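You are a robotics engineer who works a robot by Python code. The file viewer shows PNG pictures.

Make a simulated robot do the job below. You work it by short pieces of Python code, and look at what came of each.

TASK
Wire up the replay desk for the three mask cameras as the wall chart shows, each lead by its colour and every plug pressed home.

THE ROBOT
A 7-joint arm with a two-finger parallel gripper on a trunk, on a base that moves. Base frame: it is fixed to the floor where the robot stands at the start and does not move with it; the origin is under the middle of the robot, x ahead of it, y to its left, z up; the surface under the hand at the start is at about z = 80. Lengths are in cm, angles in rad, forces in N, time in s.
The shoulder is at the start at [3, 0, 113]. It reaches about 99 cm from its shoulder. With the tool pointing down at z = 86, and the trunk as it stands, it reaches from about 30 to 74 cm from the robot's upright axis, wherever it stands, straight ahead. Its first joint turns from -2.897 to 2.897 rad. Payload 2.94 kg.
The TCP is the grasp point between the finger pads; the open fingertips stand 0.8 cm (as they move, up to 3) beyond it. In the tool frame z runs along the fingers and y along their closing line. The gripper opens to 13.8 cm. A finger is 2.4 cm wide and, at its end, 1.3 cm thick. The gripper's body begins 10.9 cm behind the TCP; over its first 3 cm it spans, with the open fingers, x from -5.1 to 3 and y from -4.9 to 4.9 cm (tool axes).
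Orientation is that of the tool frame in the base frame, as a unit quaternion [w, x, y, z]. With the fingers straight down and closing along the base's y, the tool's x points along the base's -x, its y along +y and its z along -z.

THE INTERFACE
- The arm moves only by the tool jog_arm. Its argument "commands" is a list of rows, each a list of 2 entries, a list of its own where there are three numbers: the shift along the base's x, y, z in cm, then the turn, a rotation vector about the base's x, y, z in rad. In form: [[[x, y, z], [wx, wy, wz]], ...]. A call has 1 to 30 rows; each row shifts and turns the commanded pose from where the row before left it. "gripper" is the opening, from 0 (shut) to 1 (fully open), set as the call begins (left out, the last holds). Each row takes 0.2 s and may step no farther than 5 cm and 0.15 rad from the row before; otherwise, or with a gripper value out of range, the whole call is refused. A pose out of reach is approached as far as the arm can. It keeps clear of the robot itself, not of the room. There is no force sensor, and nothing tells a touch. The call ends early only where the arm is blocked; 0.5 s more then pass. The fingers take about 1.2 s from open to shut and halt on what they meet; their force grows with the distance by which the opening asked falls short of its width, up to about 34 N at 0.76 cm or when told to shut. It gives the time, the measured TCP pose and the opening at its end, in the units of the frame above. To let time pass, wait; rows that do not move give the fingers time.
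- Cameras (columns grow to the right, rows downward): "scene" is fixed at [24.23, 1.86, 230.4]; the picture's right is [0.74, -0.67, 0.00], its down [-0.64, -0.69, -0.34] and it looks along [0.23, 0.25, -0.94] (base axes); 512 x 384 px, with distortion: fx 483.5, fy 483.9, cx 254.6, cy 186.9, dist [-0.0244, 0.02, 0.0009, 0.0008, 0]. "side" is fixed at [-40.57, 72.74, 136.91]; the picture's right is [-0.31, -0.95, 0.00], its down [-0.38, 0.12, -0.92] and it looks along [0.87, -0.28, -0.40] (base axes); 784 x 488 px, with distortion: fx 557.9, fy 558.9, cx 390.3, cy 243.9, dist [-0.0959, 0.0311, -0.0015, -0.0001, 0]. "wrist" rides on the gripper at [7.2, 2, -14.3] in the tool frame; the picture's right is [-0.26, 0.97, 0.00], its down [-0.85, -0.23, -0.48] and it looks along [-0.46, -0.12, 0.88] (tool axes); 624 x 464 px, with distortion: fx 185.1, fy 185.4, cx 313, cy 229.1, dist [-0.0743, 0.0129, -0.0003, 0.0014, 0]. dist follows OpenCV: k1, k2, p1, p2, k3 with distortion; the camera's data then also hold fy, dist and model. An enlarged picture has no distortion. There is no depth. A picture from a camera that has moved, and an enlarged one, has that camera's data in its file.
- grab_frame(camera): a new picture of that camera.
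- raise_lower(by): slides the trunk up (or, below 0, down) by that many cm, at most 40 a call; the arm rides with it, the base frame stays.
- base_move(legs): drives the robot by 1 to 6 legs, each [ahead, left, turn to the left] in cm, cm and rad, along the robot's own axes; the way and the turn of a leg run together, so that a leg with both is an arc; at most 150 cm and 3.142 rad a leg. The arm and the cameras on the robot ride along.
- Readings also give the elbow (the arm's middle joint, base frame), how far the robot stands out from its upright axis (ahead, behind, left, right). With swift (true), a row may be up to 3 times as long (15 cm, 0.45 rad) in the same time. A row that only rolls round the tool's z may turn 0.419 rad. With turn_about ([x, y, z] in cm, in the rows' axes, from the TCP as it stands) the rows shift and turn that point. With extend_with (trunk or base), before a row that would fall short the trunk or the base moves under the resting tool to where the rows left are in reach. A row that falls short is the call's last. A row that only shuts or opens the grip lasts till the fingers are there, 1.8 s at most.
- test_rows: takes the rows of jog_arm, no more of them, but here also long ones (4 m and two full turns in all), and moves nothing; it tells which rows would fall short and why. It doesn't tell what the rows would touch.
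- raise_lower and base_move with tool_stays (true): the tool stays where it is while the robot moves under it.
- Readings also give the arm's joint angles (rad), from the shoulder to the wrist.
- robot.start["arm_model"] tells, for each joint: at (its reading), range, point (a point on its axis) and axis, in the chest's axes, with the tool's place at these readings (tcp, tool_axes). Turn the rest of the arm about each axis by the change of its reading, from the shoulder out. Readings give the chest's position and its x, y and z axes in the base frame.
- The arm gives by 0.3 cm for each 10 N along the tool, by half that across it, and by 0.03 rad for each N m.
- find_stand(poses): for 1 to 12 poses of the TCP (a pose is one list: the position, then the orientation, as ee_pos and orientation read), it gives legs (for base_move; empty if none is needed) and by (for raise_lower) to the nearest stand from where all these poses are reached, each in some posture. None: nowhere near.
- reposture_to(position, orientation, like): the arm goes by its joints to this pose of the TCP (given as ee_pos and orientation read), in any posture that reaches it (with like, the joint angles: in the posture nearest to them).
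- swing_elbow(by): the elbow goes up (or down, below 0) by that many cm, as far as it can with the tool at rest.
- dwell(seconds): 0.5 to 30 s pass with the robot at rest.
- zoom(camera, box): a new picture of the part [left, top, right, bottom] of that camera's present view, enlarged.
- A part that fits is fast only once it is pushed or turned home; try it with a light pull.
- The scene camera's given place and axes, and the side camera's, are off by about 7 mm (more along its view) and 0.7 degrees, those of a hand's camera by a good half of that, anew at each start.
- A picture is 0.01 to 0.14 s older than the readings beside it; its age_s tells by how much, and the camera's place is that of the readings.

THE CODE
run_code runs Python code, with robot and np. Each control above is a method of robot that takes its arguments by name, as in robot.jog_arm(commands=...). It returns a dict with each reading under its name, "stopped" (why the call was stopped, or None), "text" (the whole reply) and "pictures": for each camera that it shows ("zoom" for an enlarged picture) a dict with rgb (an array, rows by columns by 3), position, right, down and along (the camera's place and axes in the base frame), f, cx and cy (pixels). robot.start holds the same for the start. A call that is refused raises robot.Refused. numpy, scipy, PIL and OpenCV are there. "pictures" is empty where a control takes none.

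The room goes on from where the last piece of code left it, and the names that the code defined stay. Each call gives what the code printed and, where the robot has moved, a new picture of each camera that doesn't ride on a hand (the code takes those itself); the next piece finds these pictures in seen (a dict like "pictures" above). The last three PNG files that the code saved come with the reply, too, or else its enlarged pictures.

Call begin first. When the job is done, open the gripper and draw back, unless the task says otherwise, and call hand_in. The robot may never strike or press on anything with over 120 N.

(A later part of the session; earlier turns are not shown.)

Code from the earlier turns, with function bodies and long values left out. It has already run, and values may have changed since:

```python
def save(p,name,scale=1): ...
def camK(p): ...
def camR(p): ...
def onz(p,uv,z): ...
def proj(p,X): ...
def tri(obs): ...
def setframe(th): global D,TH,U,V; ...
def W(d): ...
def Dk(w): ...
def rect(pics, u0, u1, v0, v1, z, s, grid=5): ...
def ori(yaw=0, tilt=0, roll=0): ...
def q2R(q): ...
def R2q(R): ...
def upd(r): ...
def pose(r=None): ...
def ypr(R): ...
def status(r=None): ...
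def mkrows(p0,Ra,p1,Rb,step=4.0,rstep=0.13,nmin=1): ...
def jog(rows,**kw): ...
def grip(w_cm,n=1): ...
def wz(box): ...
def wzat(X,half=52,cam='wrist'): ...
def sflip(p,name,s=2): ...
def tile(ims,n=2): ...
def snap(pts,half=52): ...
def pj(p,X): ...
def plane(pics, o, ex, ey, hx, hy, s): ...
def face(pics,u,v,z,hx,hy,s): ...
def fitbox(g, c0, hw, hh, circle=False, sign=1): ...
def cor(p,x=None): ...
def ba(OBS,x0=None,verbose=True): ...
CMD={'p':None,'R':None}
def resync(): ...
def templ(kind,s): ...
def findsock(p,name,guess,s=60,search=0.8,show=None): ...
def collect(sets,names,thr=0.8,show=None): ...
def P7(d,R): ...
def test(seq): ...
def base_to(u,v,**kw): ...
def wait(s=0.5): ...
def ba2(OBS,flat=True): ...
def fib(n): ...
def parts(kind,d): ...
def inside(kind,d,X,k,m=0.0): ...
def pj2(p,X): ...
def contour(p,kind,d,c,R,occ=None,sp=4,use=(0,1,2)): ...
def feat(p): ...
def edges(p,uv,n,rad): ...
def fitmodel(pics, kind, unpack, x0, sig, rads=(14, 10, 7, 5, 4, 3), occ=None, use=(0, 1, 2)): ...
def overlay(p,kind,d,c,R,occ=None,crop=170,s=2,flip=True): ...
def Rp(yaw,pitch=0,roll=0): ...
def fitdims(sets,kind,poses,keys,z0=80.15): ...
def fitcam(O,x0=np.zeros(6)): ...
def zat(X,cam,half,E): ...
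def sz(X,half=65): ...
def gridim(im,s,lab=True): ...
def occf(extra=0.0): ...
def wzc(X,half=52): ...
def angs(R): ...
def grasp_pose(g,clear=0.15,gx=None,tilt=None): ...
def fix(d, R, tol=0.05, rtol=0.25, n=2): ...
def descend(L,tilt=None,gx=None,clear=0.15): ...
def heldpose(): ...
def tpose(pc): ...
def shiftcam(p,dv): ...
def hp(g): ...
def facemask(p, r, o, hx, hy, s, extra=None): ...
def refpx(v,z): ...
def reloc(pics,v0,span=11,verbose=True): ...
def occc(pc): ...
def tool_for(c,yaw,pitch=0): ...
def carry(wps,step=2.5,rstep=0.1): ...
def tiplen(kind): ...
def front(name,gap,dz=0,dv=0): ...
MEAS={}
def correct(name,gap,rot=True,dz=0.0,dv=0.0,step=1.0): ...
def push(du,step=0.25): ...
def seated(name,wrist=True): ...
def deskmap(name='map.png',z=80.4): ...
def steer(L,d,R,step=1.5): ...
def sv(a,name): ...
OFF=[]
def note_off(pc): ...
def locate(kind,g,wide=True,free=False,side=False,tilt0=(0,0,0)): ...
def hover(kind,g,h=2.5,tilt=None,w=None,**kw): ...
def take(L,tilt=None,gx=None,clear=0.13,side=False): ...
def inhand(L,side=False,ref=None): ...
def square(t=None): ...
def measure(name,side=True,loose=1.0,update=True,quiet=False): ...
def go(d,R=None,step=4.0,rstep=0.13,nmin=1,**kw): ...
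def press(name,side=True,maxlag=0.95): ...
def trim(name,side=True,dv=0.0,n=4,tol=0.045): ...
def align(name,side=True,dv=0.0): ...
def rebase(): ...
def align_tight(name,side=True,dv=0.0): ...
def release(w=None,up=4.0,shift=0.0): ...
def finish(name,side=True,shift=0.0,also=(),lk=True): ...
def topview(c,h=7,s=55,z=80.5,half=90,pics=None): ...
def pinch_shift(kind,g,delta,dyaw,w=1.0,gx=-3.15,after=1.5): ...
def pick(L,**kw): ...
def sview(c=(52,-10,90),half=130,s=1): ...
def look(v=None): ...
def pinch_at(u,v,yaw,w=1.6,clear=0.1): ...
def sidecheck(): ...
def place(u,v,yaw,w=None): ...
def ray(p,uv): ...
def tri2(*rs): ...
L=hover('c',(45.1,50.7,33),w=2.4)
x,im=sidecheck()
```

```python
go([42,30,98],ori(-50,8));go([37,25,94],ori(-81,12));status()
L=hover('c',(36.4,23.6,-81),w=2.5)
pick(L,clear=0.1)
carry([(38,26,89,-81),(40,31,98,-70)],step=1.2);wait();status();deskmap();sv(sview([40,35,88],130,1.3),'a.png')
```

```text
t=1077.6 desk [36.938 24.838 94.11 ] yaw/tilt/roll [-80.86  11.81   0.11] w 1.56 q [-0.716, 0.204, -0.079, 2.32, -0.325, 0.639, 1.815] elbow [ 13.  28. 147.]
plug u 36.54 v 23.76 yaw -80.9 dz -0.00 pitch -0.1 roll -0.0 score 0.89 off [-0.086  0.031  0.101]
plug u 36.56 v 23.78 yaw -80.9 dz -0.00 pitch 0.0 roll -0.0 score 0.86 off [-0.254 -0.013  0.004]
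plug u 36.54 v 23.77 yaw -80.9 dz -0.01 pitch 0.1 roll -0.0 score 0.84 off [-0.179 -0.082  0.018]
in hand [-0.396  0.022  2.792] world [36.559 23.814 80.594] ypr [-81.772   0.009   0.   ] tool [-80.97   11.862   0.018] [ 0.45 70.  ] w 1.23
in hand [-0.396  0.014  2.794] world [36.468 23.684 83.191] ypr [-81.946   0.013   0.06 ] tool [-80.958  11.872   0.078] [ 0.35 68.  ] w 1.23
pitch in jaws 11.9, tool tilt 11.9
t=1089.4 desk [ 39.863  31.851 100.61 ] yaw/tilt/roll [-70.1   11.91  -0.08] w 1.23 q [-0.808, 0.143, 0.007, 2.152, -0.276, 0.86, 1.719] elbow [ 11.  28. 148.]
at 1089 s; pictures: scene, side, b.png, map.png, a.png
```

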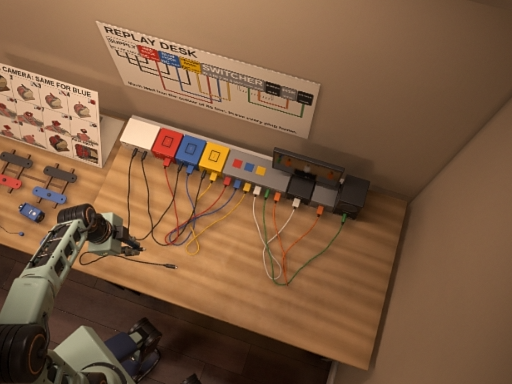

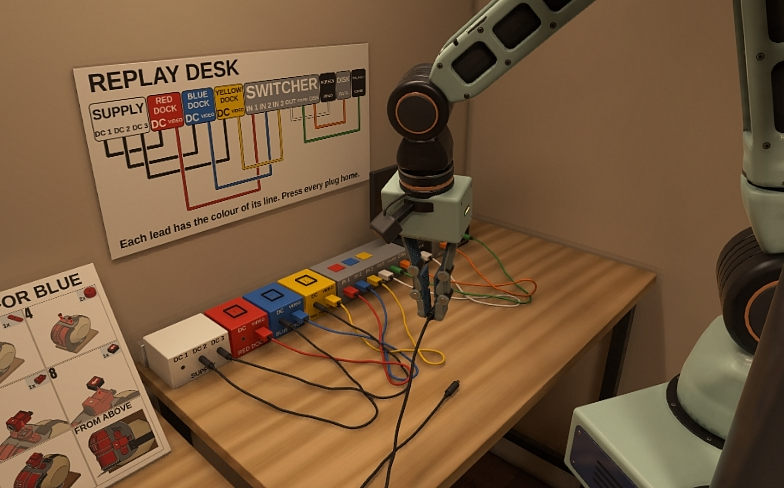

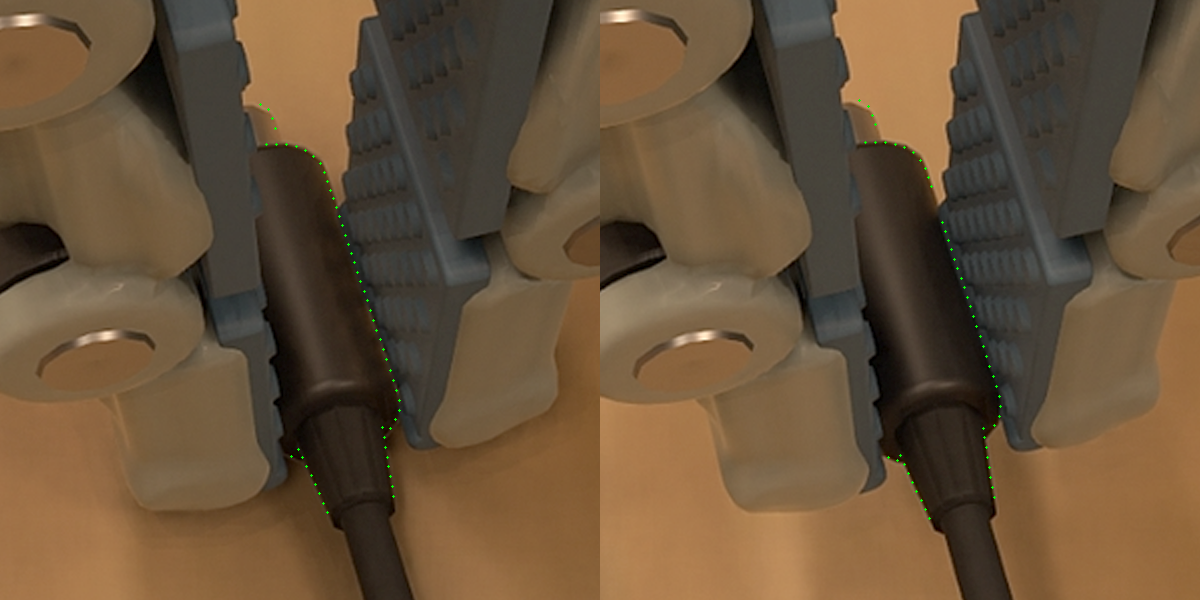

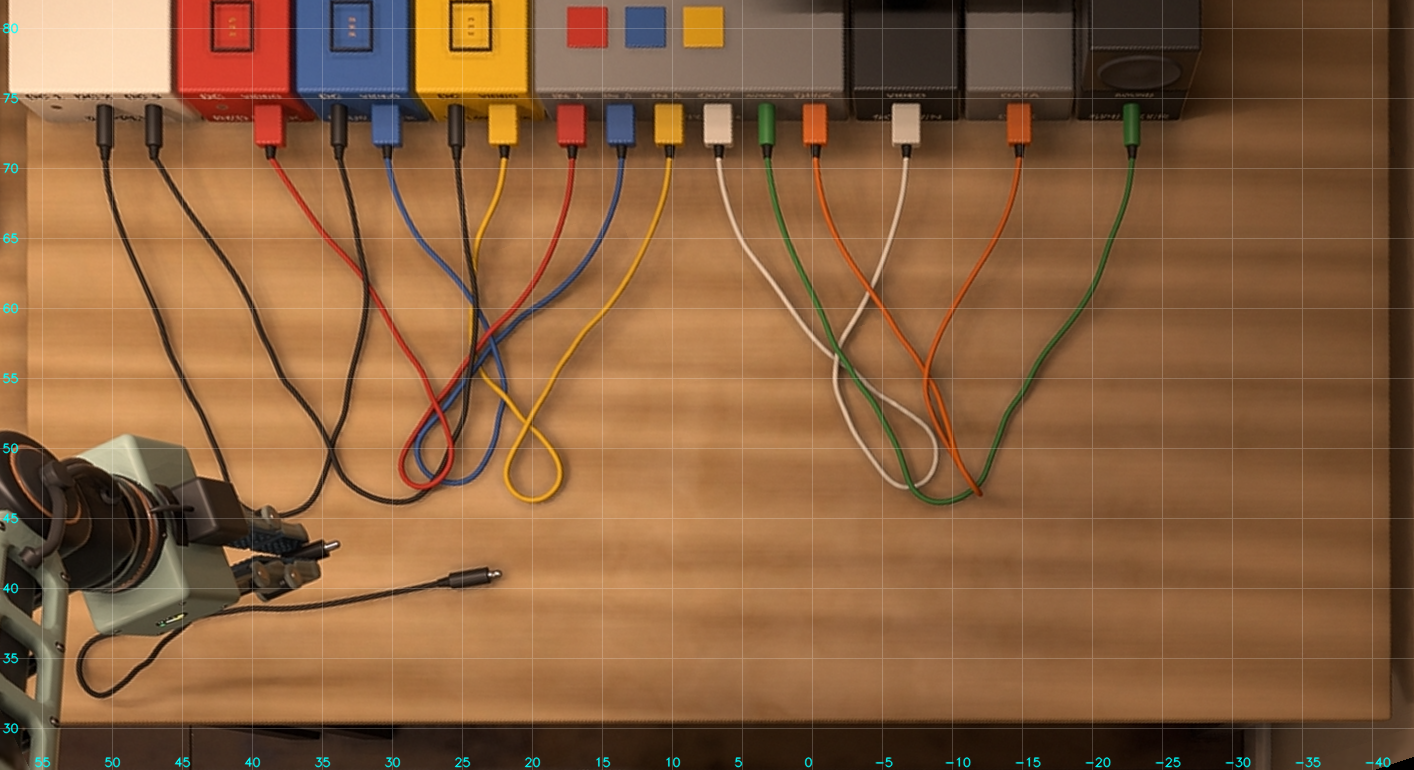

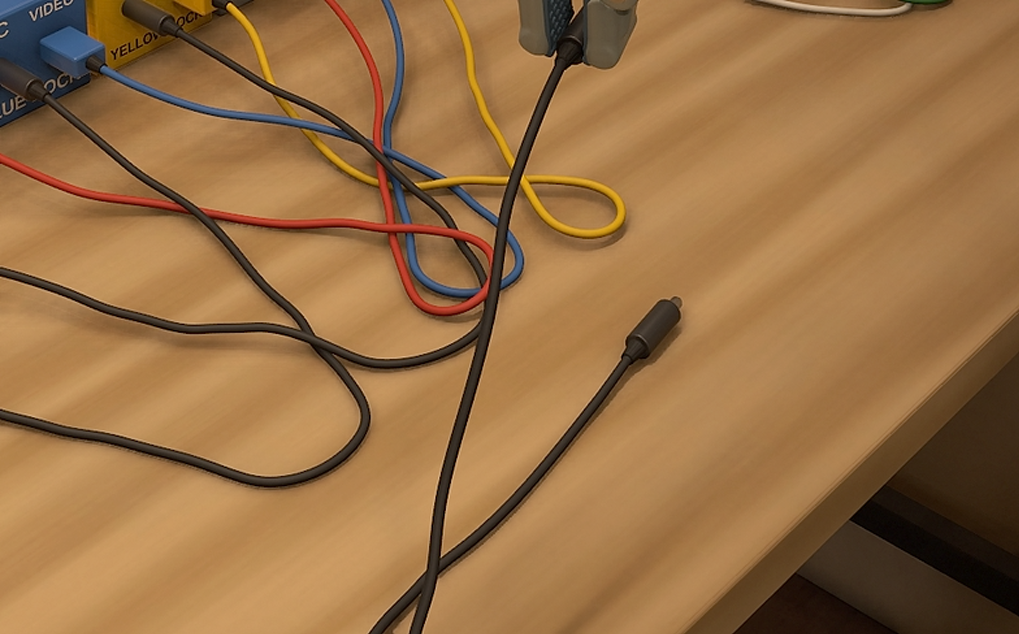

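```python
for w in [(40,32,108,-78),(40.5,31,117,-78)]:
    carry([w],step=1.2);wait();status()
deskmap();sv(sview([40,30,90],130,1.3),'a.png')
```

```text
t=1092.1 desk [ 39.899  32.861 110.59 ] yaw/tilt/roll [-77.83  11.82   0.06] w 1.23 q [-0.815, 0.038, 0.024, 1.957, -0.223, 1.18, 1.787] elbow [  7.  27. 148.]
t=1094.6 desk [ 40.357  31.896 119.5  ] yaw/tilt/roll [-77.83  11.82   0.06] w 1.23 q [-0.791, -0.005, 0.019, 1.747, -0.208, 1.421, 1.703] elbow [  6.  27. 149.]
at 1095 s; pictures: scene, side, map.png, a.png
```

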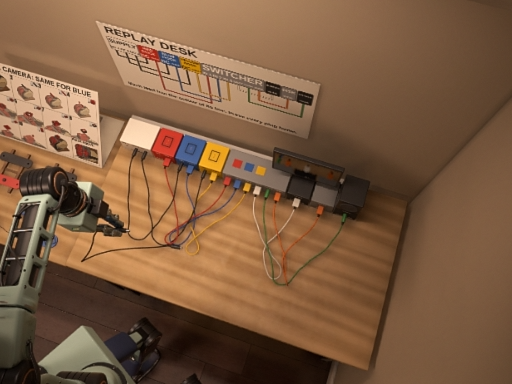

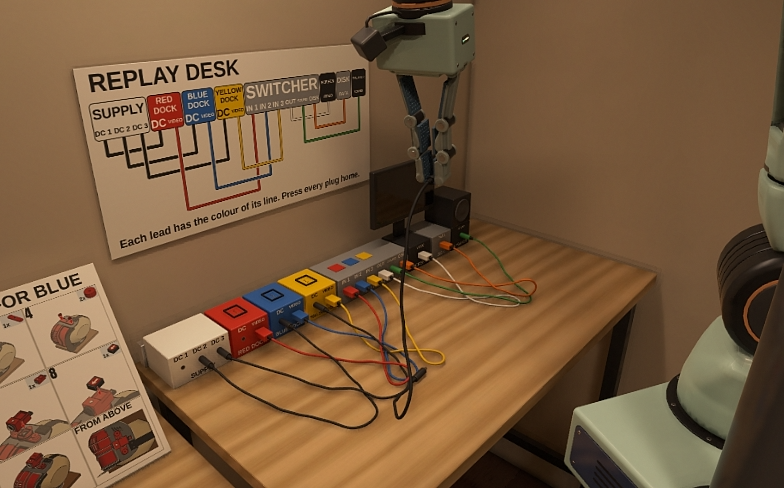

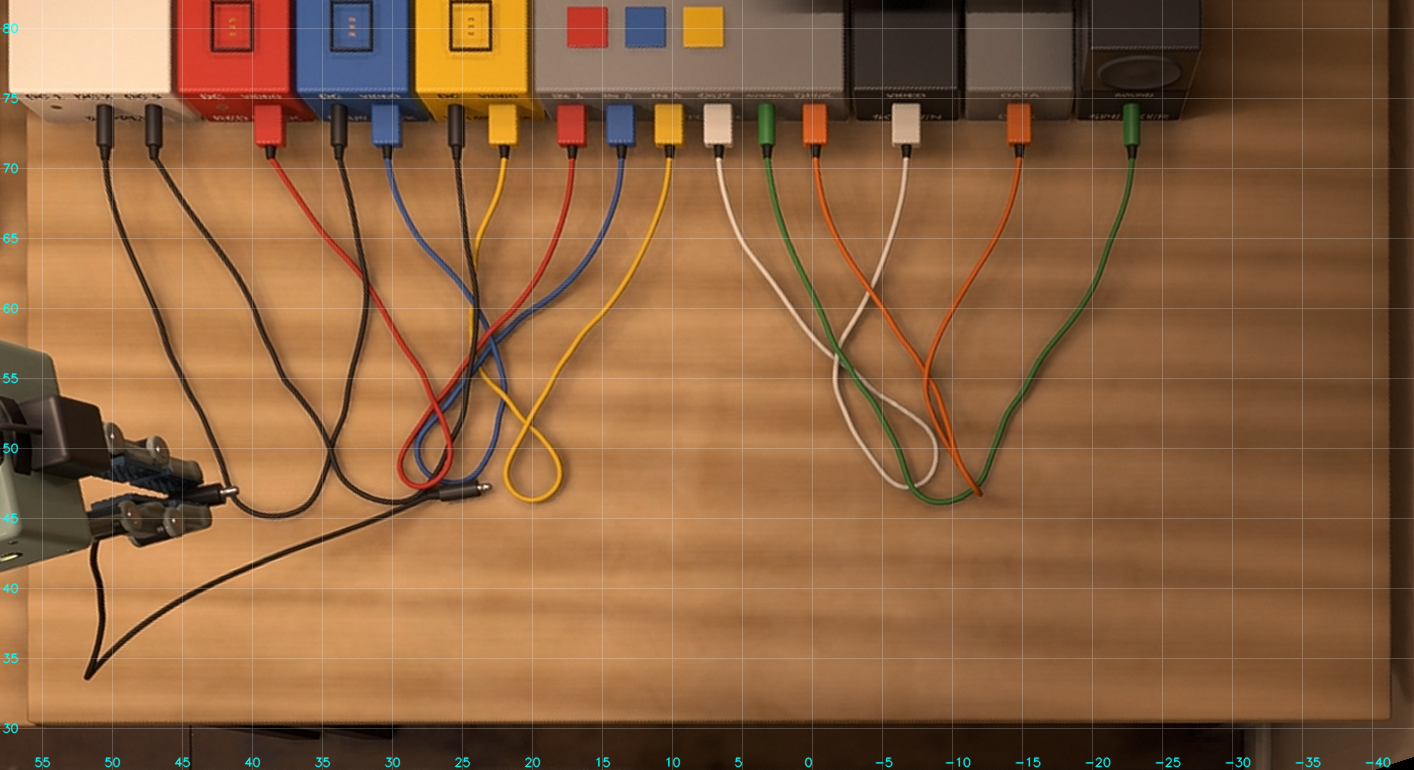

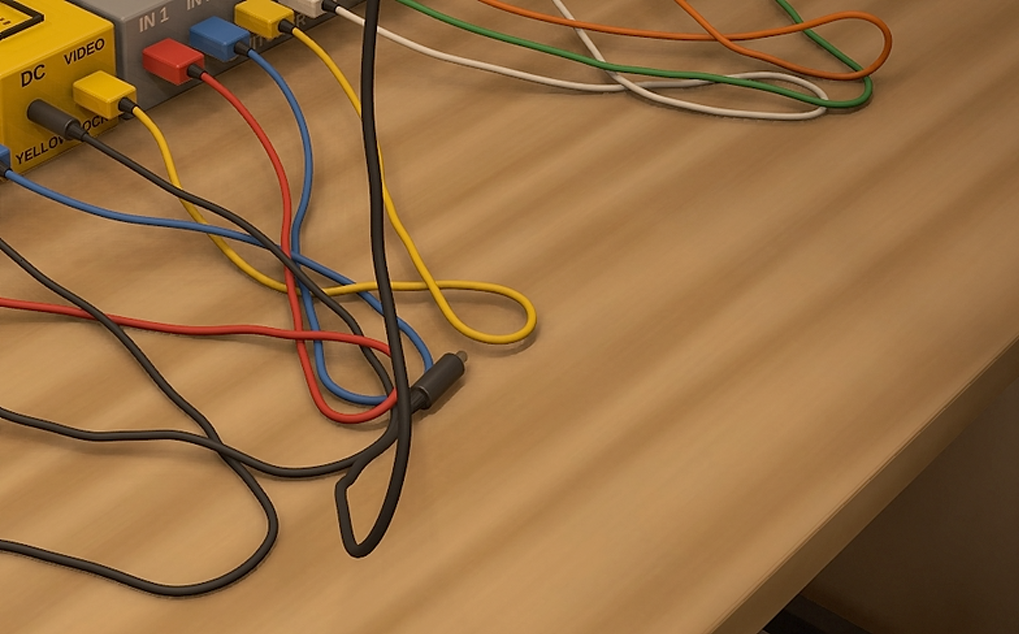

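```python
carry([(42,28,124,-70),(46,26,130,-35),(49,26,133,0)],step=1.0);wait();status()
sv(sview([45,26,90],100,1.3),'b.png')
r=upd(robot.raise_lower(by=10));resync();robot.dwell(seconds=3);status()
sv(sview([45,26,90],100,1.3),'a.png');deskmap()
```

```text
t=1100.6 desk [ 48.218  25.808 135.51 ] yaw/tilt/roll [-0.15 11.47 -0.12] w 1.23 q [-0.569, 0.124, -0.073, 1.126, 0.009, 1.689, 0.002] elbow [ 11.  26. 148.]
t=1102.3 desk [ 48.24   25.888 145.66 ] yaw/tilt/roll [-0.15 11.61 -0.04] w 1.23 q [-0.576, 0.124, -0.082, 1.129, 0.009, 1.688, 0.002] elbow [ 11.  26. 158.]
at 1106 s; pictures: scene, side, b.png, a.png, map.png
```

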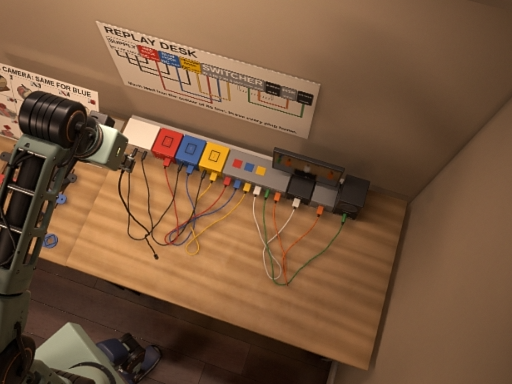

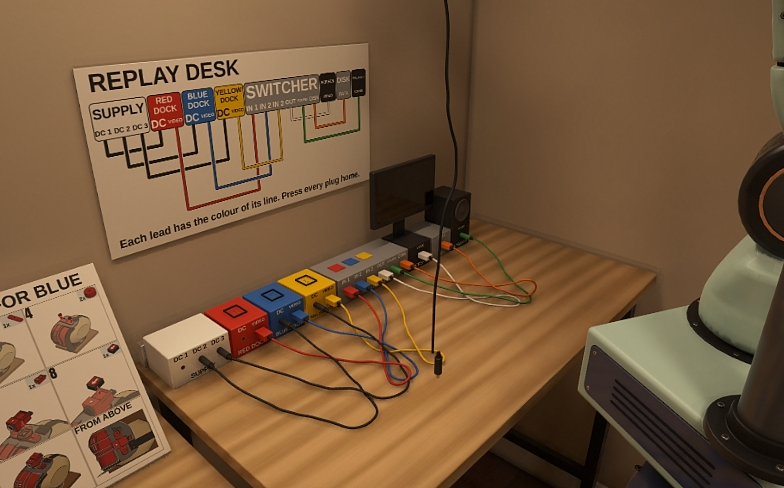

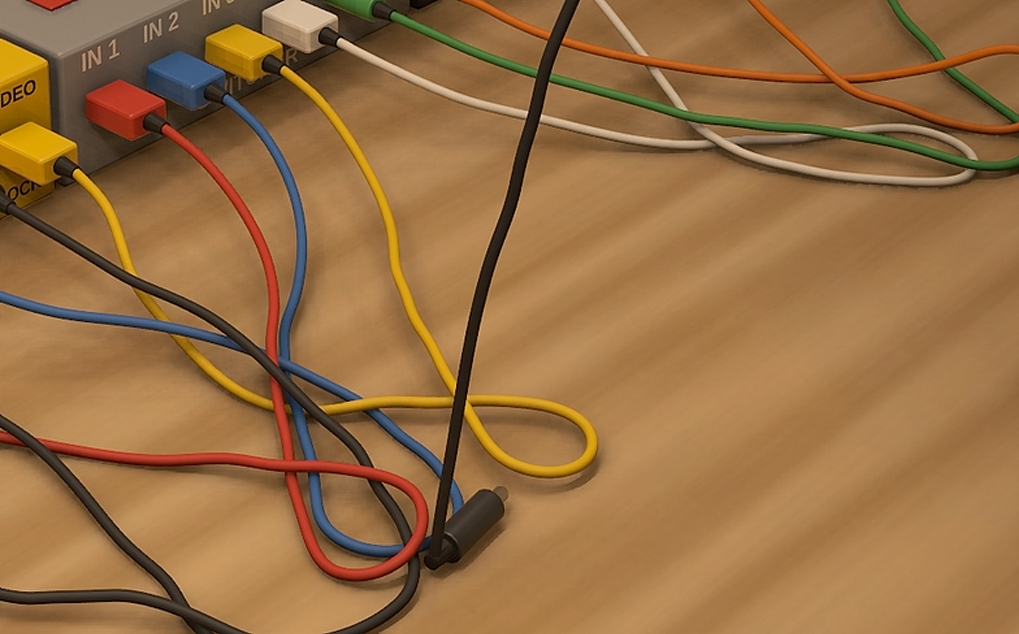

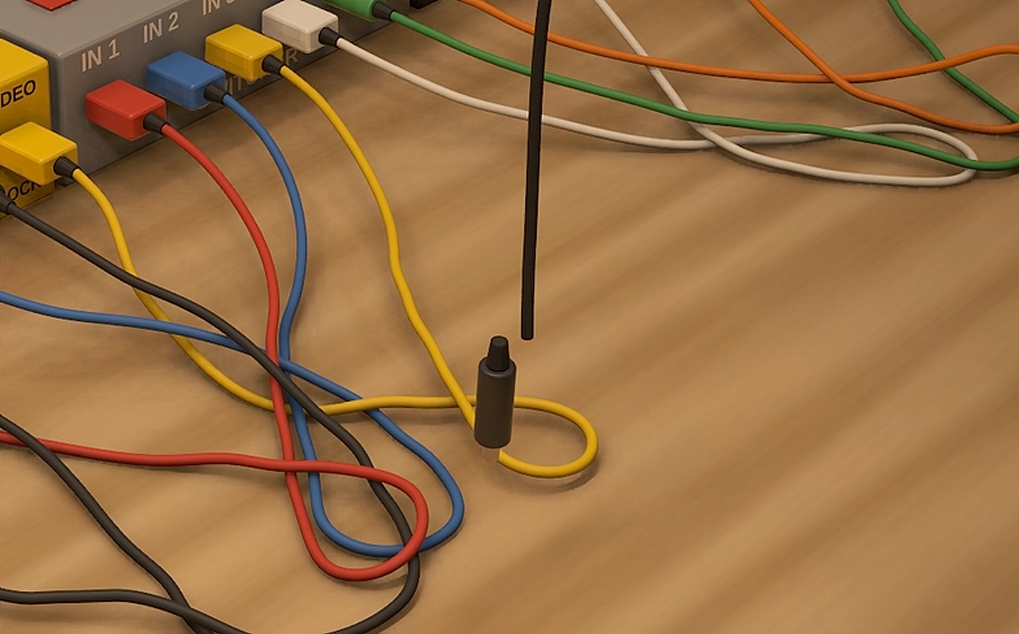

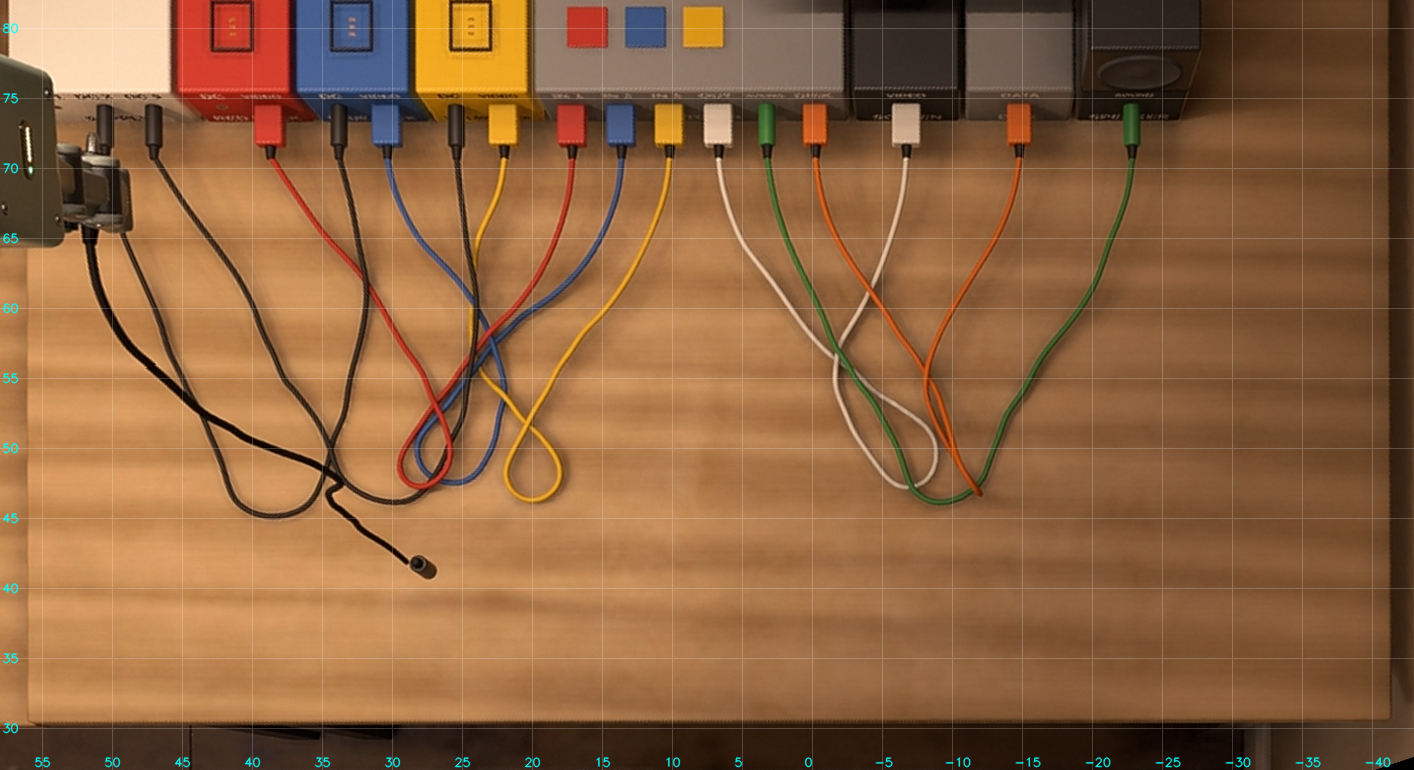

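```python
carry([(49.5,14,143,0),(55,6,141.5,0)],step=0.6);wait();robot.dwell(seconds=10);status()
ims=[]
for i in range(4):
    ims.append(sview([49,7,85],50,1));robot.dwell(seconds=0.5)
sv(tile(ims,2),'a.png')
```

```text
t=1117.7 desk [ 53.932   6.217 144.15 ] yaw/tilt/roll [ 0.34 11.89  0.08] w 1.23 q [-0.192, 0.463, -0.206, 0.696, 0.194, 1.803, -0.426] elbow [ 21.  19. 153.]
at 1130 s; pictures: scene, side, a.png
```

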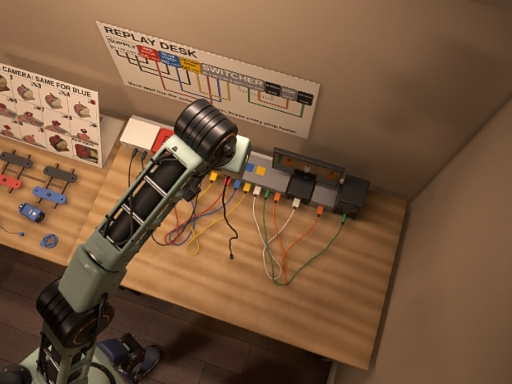

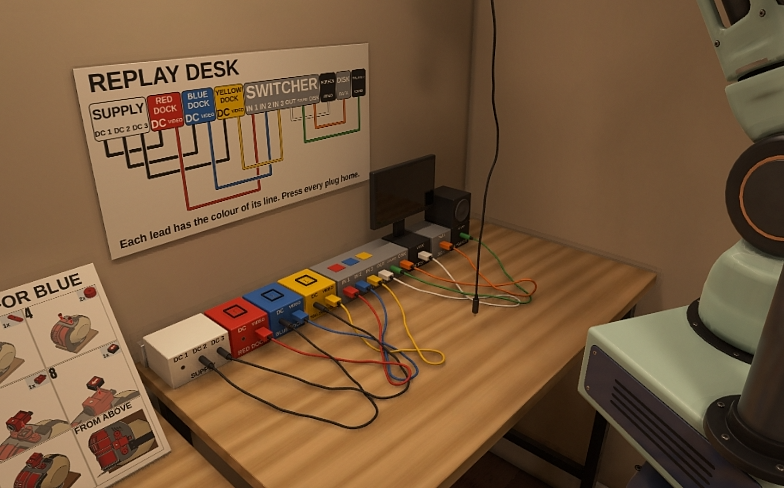

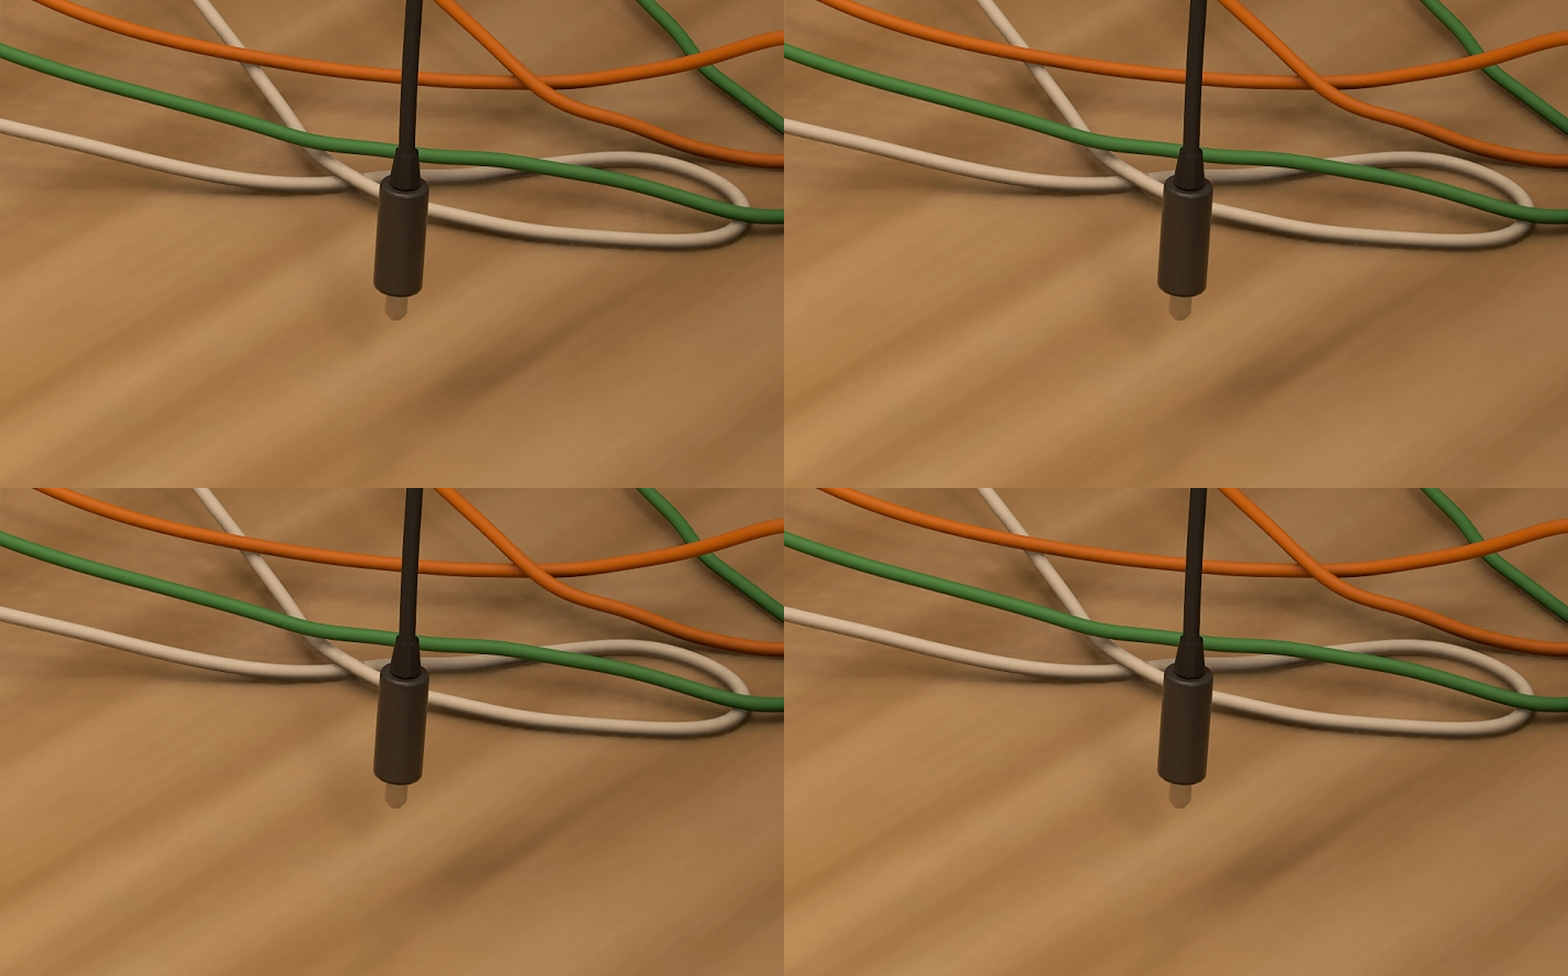

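```python
carry([(55,7.5,138.8,0),(55,13,136.5,5),(55,19,132,15)],step=0.7);wait()
r=upd(robot.raise_lower(by=-10,tool_stays=True));resync();status()
carry([(55,29,124,30),(56,40,114,40),(59,48,101,45),(61,50,92,45)],step=1.4);wait()
x,im=sidecheck();sv(im,'a.png')
carry([(64,52,88,15),front('DC1',3.5,2.5)],step=1.4);wait();status();deskmap()
```

```text
t=1141.0 desk [ 53.901  18.874 134.48 ] yaw/tilt/roll [15.54 12.04  0.02] w 1.23 q [-0.401, 0.328, -0.131, 0.897, 0.145, 1.731, -0.452] elbow [ 18.  24. 146.]
sidecheck slip [-0.001  0.007  0.006] [ 0.    -0.309 -0.698] +- [0.006 0.502 0.306] cam diff [-0.026 -0.083  0.009] [  0.75 106.  ]
t=1153.2 desk [66.677 52.658 88.37 ] yaw/tilt/roll [-0.25 11.86  0.03] w 1.23 q [-1.037, 1.009, -0.204, 1.084, 0.108, 0.869, 0.387] elbow [ 31.  42. 129.]
at 1153 s; pictures: scene, side, a.png, map.png
```

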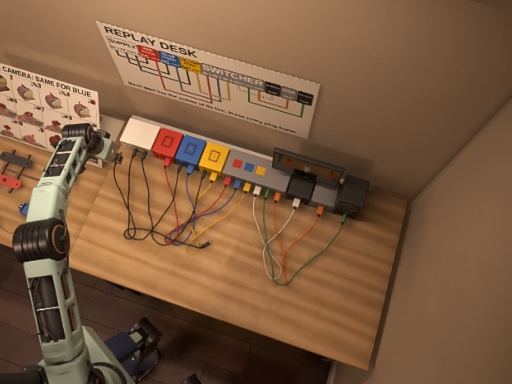

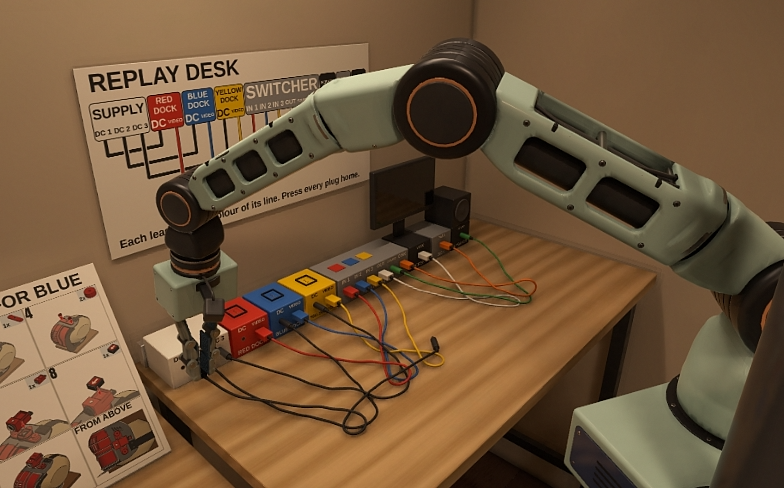

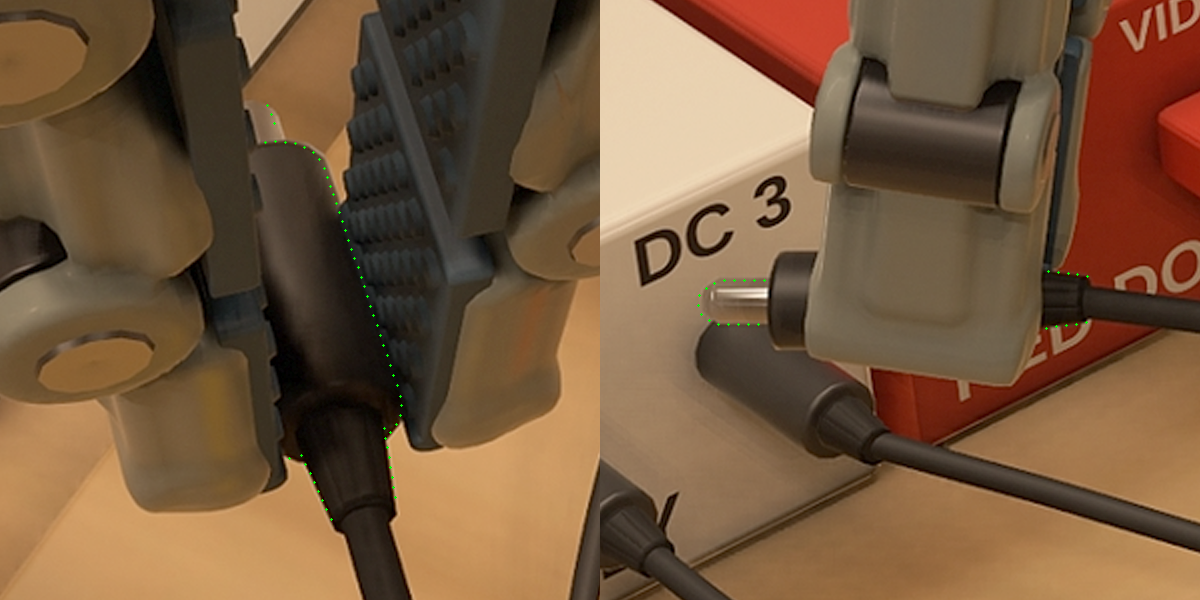

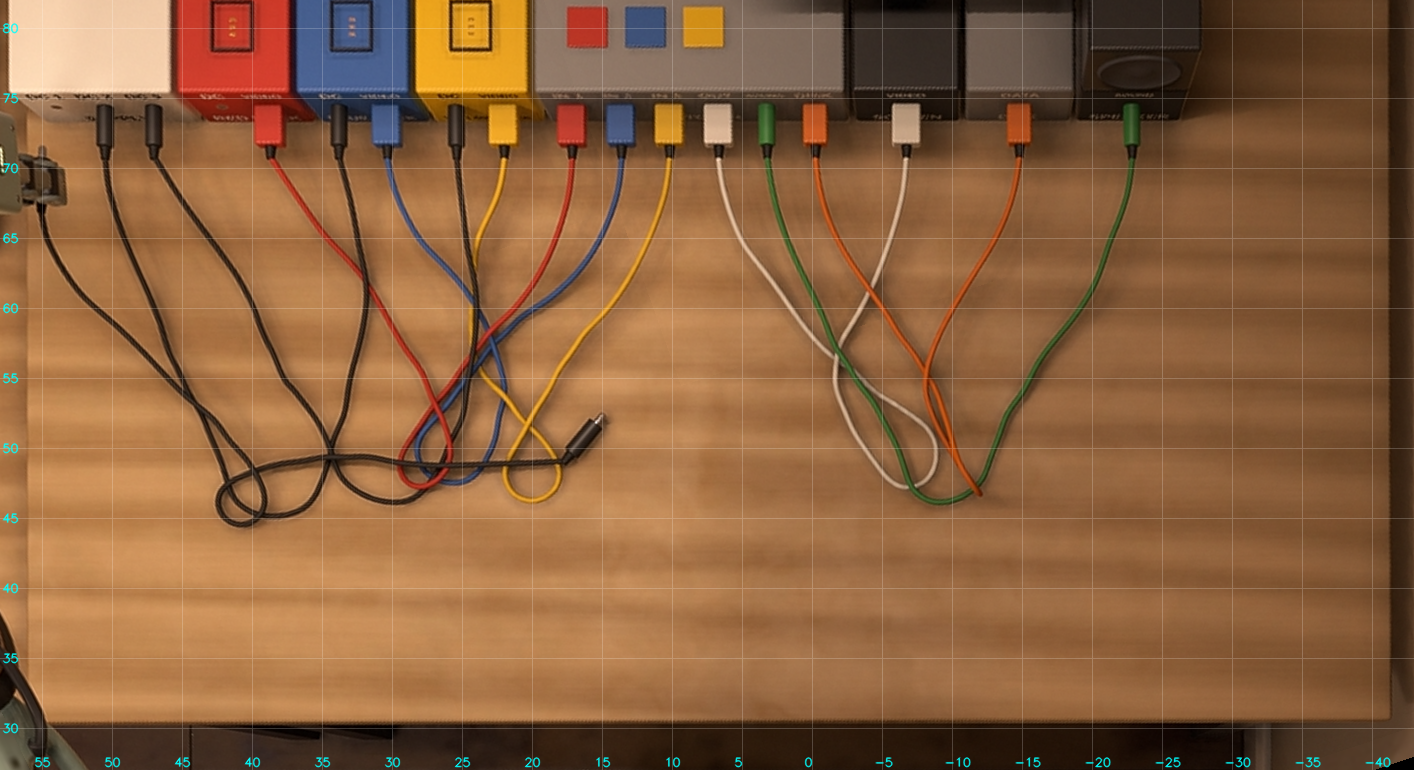

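```python
carry([front('DC1',2.0,1.0),front('DC1',1.6)],step=1.2);wait()
align('DC1');sv(MEAS['im'],'a.png');status()
```

```text
DC1 tip [-1.594  0.015 -0.168] ypr [-0.7  0.4  0. ] slip [ 0.01  0.02 -0.01] [-0.  -0.3 -0.5] n 4 [ 0.44 97.  ] off [-0.01  0.03 -0.18]
DC1 tip [-0.65   0.067  0.002] ypr [-0.2 -0.1 -0.2] slip [-0. -0.  0.] [-0.  -0.2 -0.5] n 7 [ 0.4 97. ] off [ 0.04  0.12 -0.17]
DC1 tip [-0.303  0.028  0.021] ypr [-0.1 -0.1 -0.2] slip [ 0.    0.   -0.01] [-0.  -0.3 -0.5] n 7 [ 0.37 97.  ] off [ 0.03  0.12 -0.15]
t=1156.9 desk [69.757 52.658 86.05 ] yaw/tilt/roll [ 0.21 11.61 -0.07] w 1.23 q [-0.991, 1.15, -0.192, 0.864, 0.11, 0.953, 0.368] elbow [ 33.  41. 124.]
at 1157 s; pictures: scene, side, a.png
```

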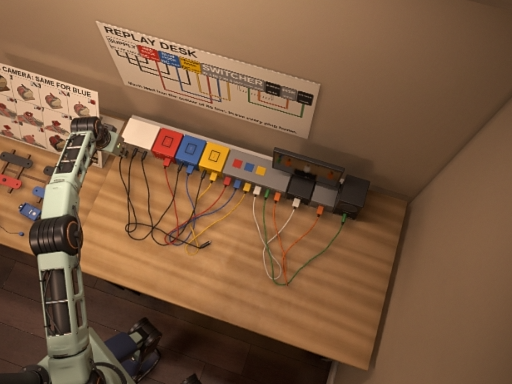

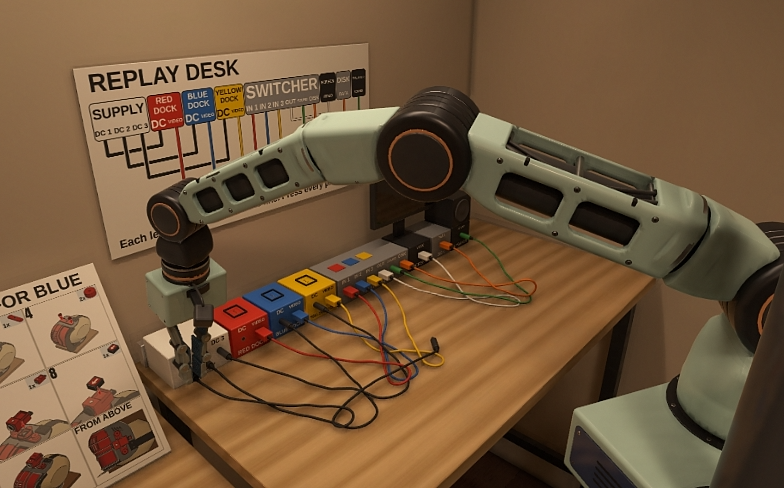

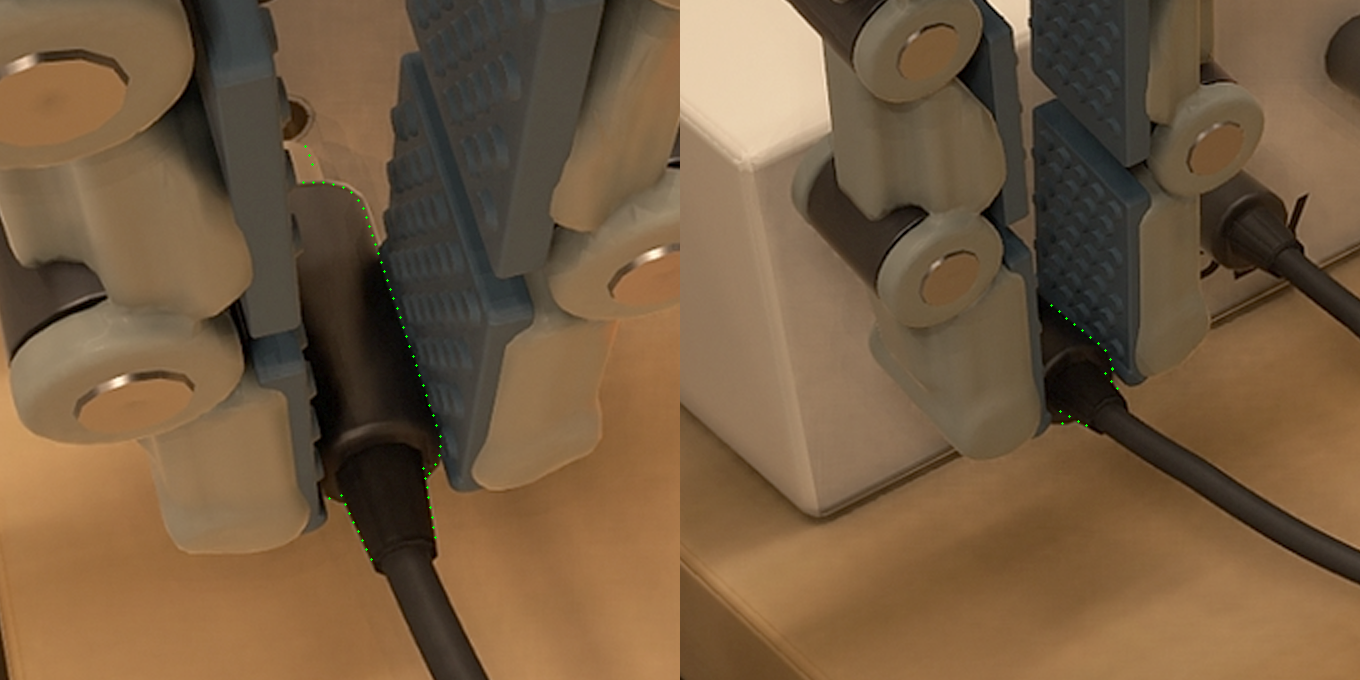

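```python
go(Dk(CMD['p'])+[0.1,-0.025,0]);wait();measure('DC1');trim('DC1',n=2)
finish('DC1',also=('DC2',))
```

```text
DC1 tip [-0.067 -0.002 -0.003] ypr [-0.1 -0.1 -0.2] slip [-0. -0.  0.] [-0.  -0.2 -0.5] n 7 [ 0.33 96.  ] off [ 0.17  0.12 -0.17]
DC1 tip [0.159 0.013 0.032] ypr [ 0.1 -0.5 -0.1] slip [-0.    0.01 -0.01] [-0.  -0.1 -0.4] n 7 [ 0.32 94.  ] off [ 0.04  0.11 -0.11]
DC1 tip [ 0.452  0.009 -0.005] ypr [-0.  -0.7 -0.2] slip [-0.   -0.    0.01] [-0.   0.  -0.3] n 8 [ 0.28 91.  ] off [-0.    0.12 -0.14]
DC1 tip [0.532 0.014 0.004] ypr [-0.  -0.9 -0.2] slip [-0.   -0.    0.01] [-0.   0.  -0.3] n 6 [ 0.29 92.  ] off [-0.26  0.13 -0.13]
DC1 tip [0.872 0.032 0.046] ypr [ 0.  -0.8 -0.3] slip [-0. -0.  0.] [-0.  -0.1 -0.3] n 7 [ 0.2 91. ] off [-0.27  0.15 -0.09]
DC1 tip [1.013 0.032 0.025] ypr [ 0.1 -1.2 -0.3] slip [-0.  0. -0.] [-0.  -0.1 -0.3] n 7 [ 0.24 83.  ] off [-0.46  0.14 -0.08]
DC1 tip [1.014 0.039 0.056] ypr [-0.  -0.1 -0.1] slip [-0. -0.  0.] [-0.  -0.1 -0.3] n 7 [ 0.29 84.  ] off [ 0.24  0.15 -0.12]
depth 1.013, under light pull 1.014 (lag -0.07) True
opened 1.58 0.5
DC1 body offset from home (u,v,z) [0.073 0.011 0.049] ypr [ 0.  -0.4 -0. ] [  0.3 114. ]
DC2 body offset from home (u,v,z) [ 0.085  0.001 -0.007] ypr [0.4 0.5 0. ] [  0.39 110.  ]
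at 1174 s; pictures: scene, side, a.png, map.png
```

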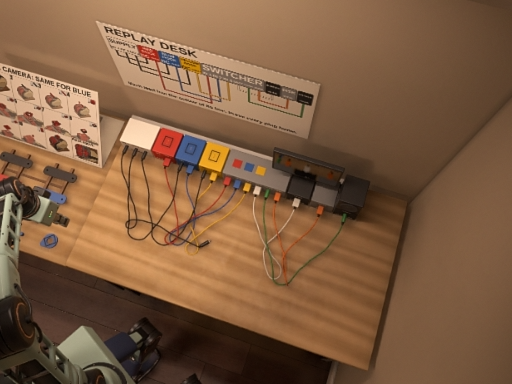

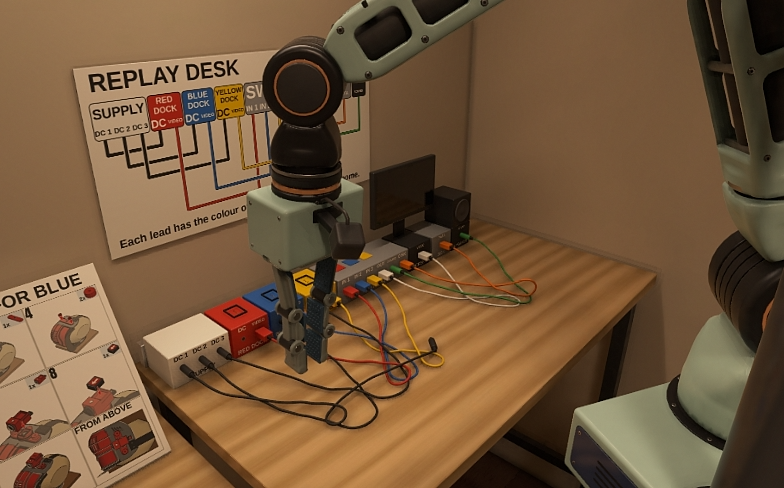

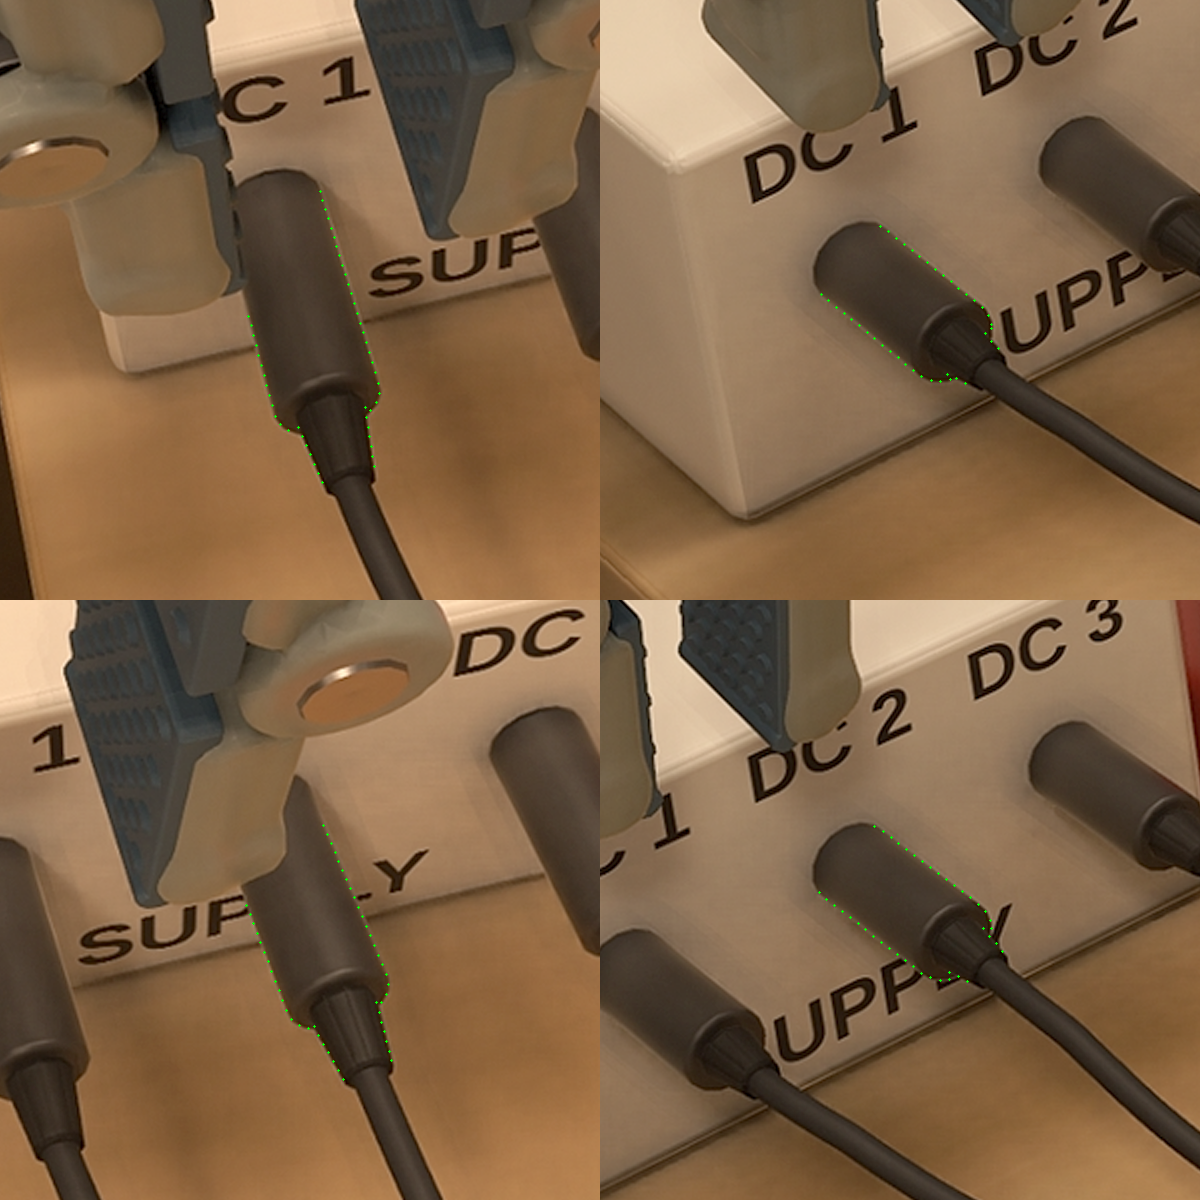

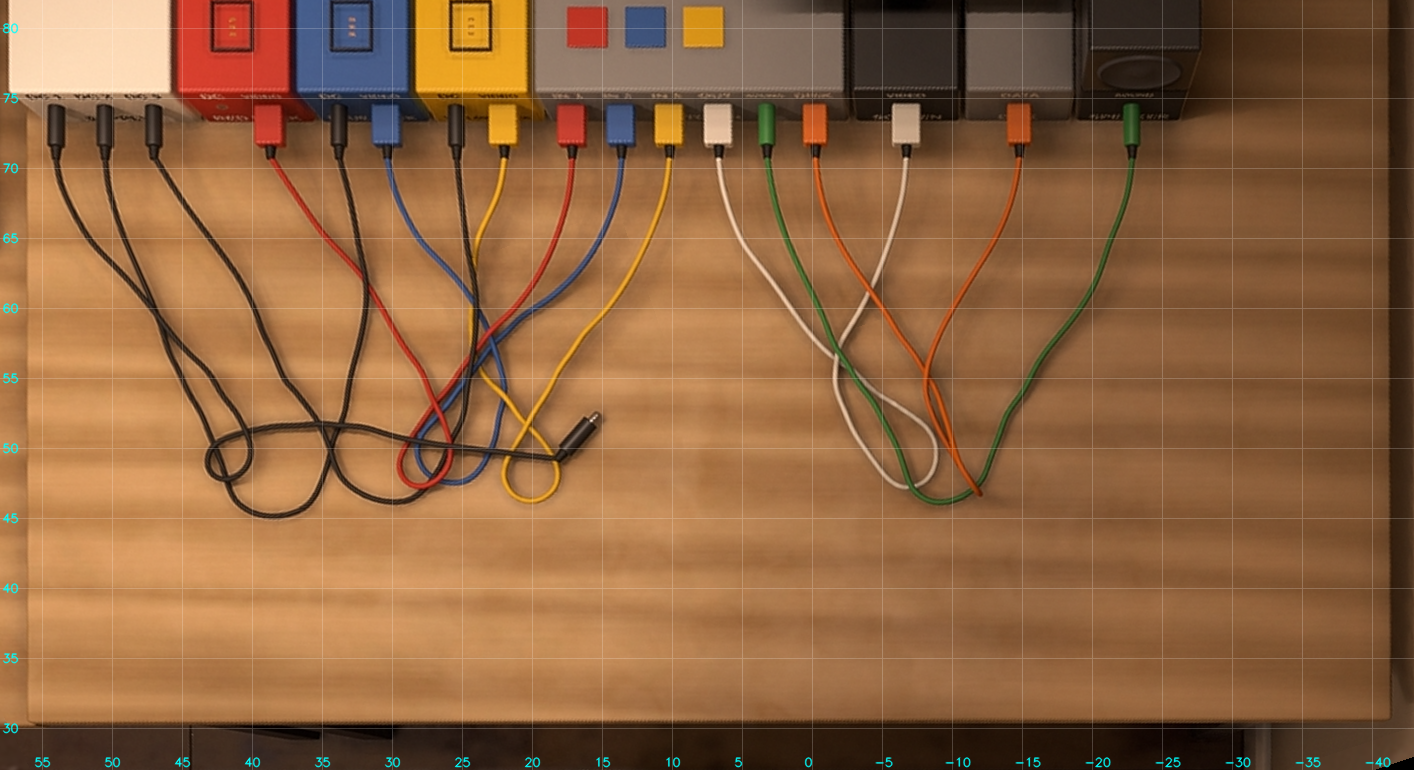

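```python
go([48,25,100],ori(-20,8),gripper=6/13.8);go([50,17.5,90],ori(-41,10));wait();OFF.clear()
L=locate('c',(50.8,16.7,-41),free=True,side=True,tilt0=(0.1,0.1,0))
sv(topview([50.5,18],6,half=70),'a.png');sv(L['im'],'b.png');sv(sview([50.5,18,81],33,1),'c.png')
```

```text
plug u 50.86 v 16.76 yaw -40.9 dz 0.07 pitch -3.2 roll -0.0 score 0.87 off [ 0.19   0.224 -0.247]
at 1178 s; pictures: scene, side, a.png, b.png, c.png
```

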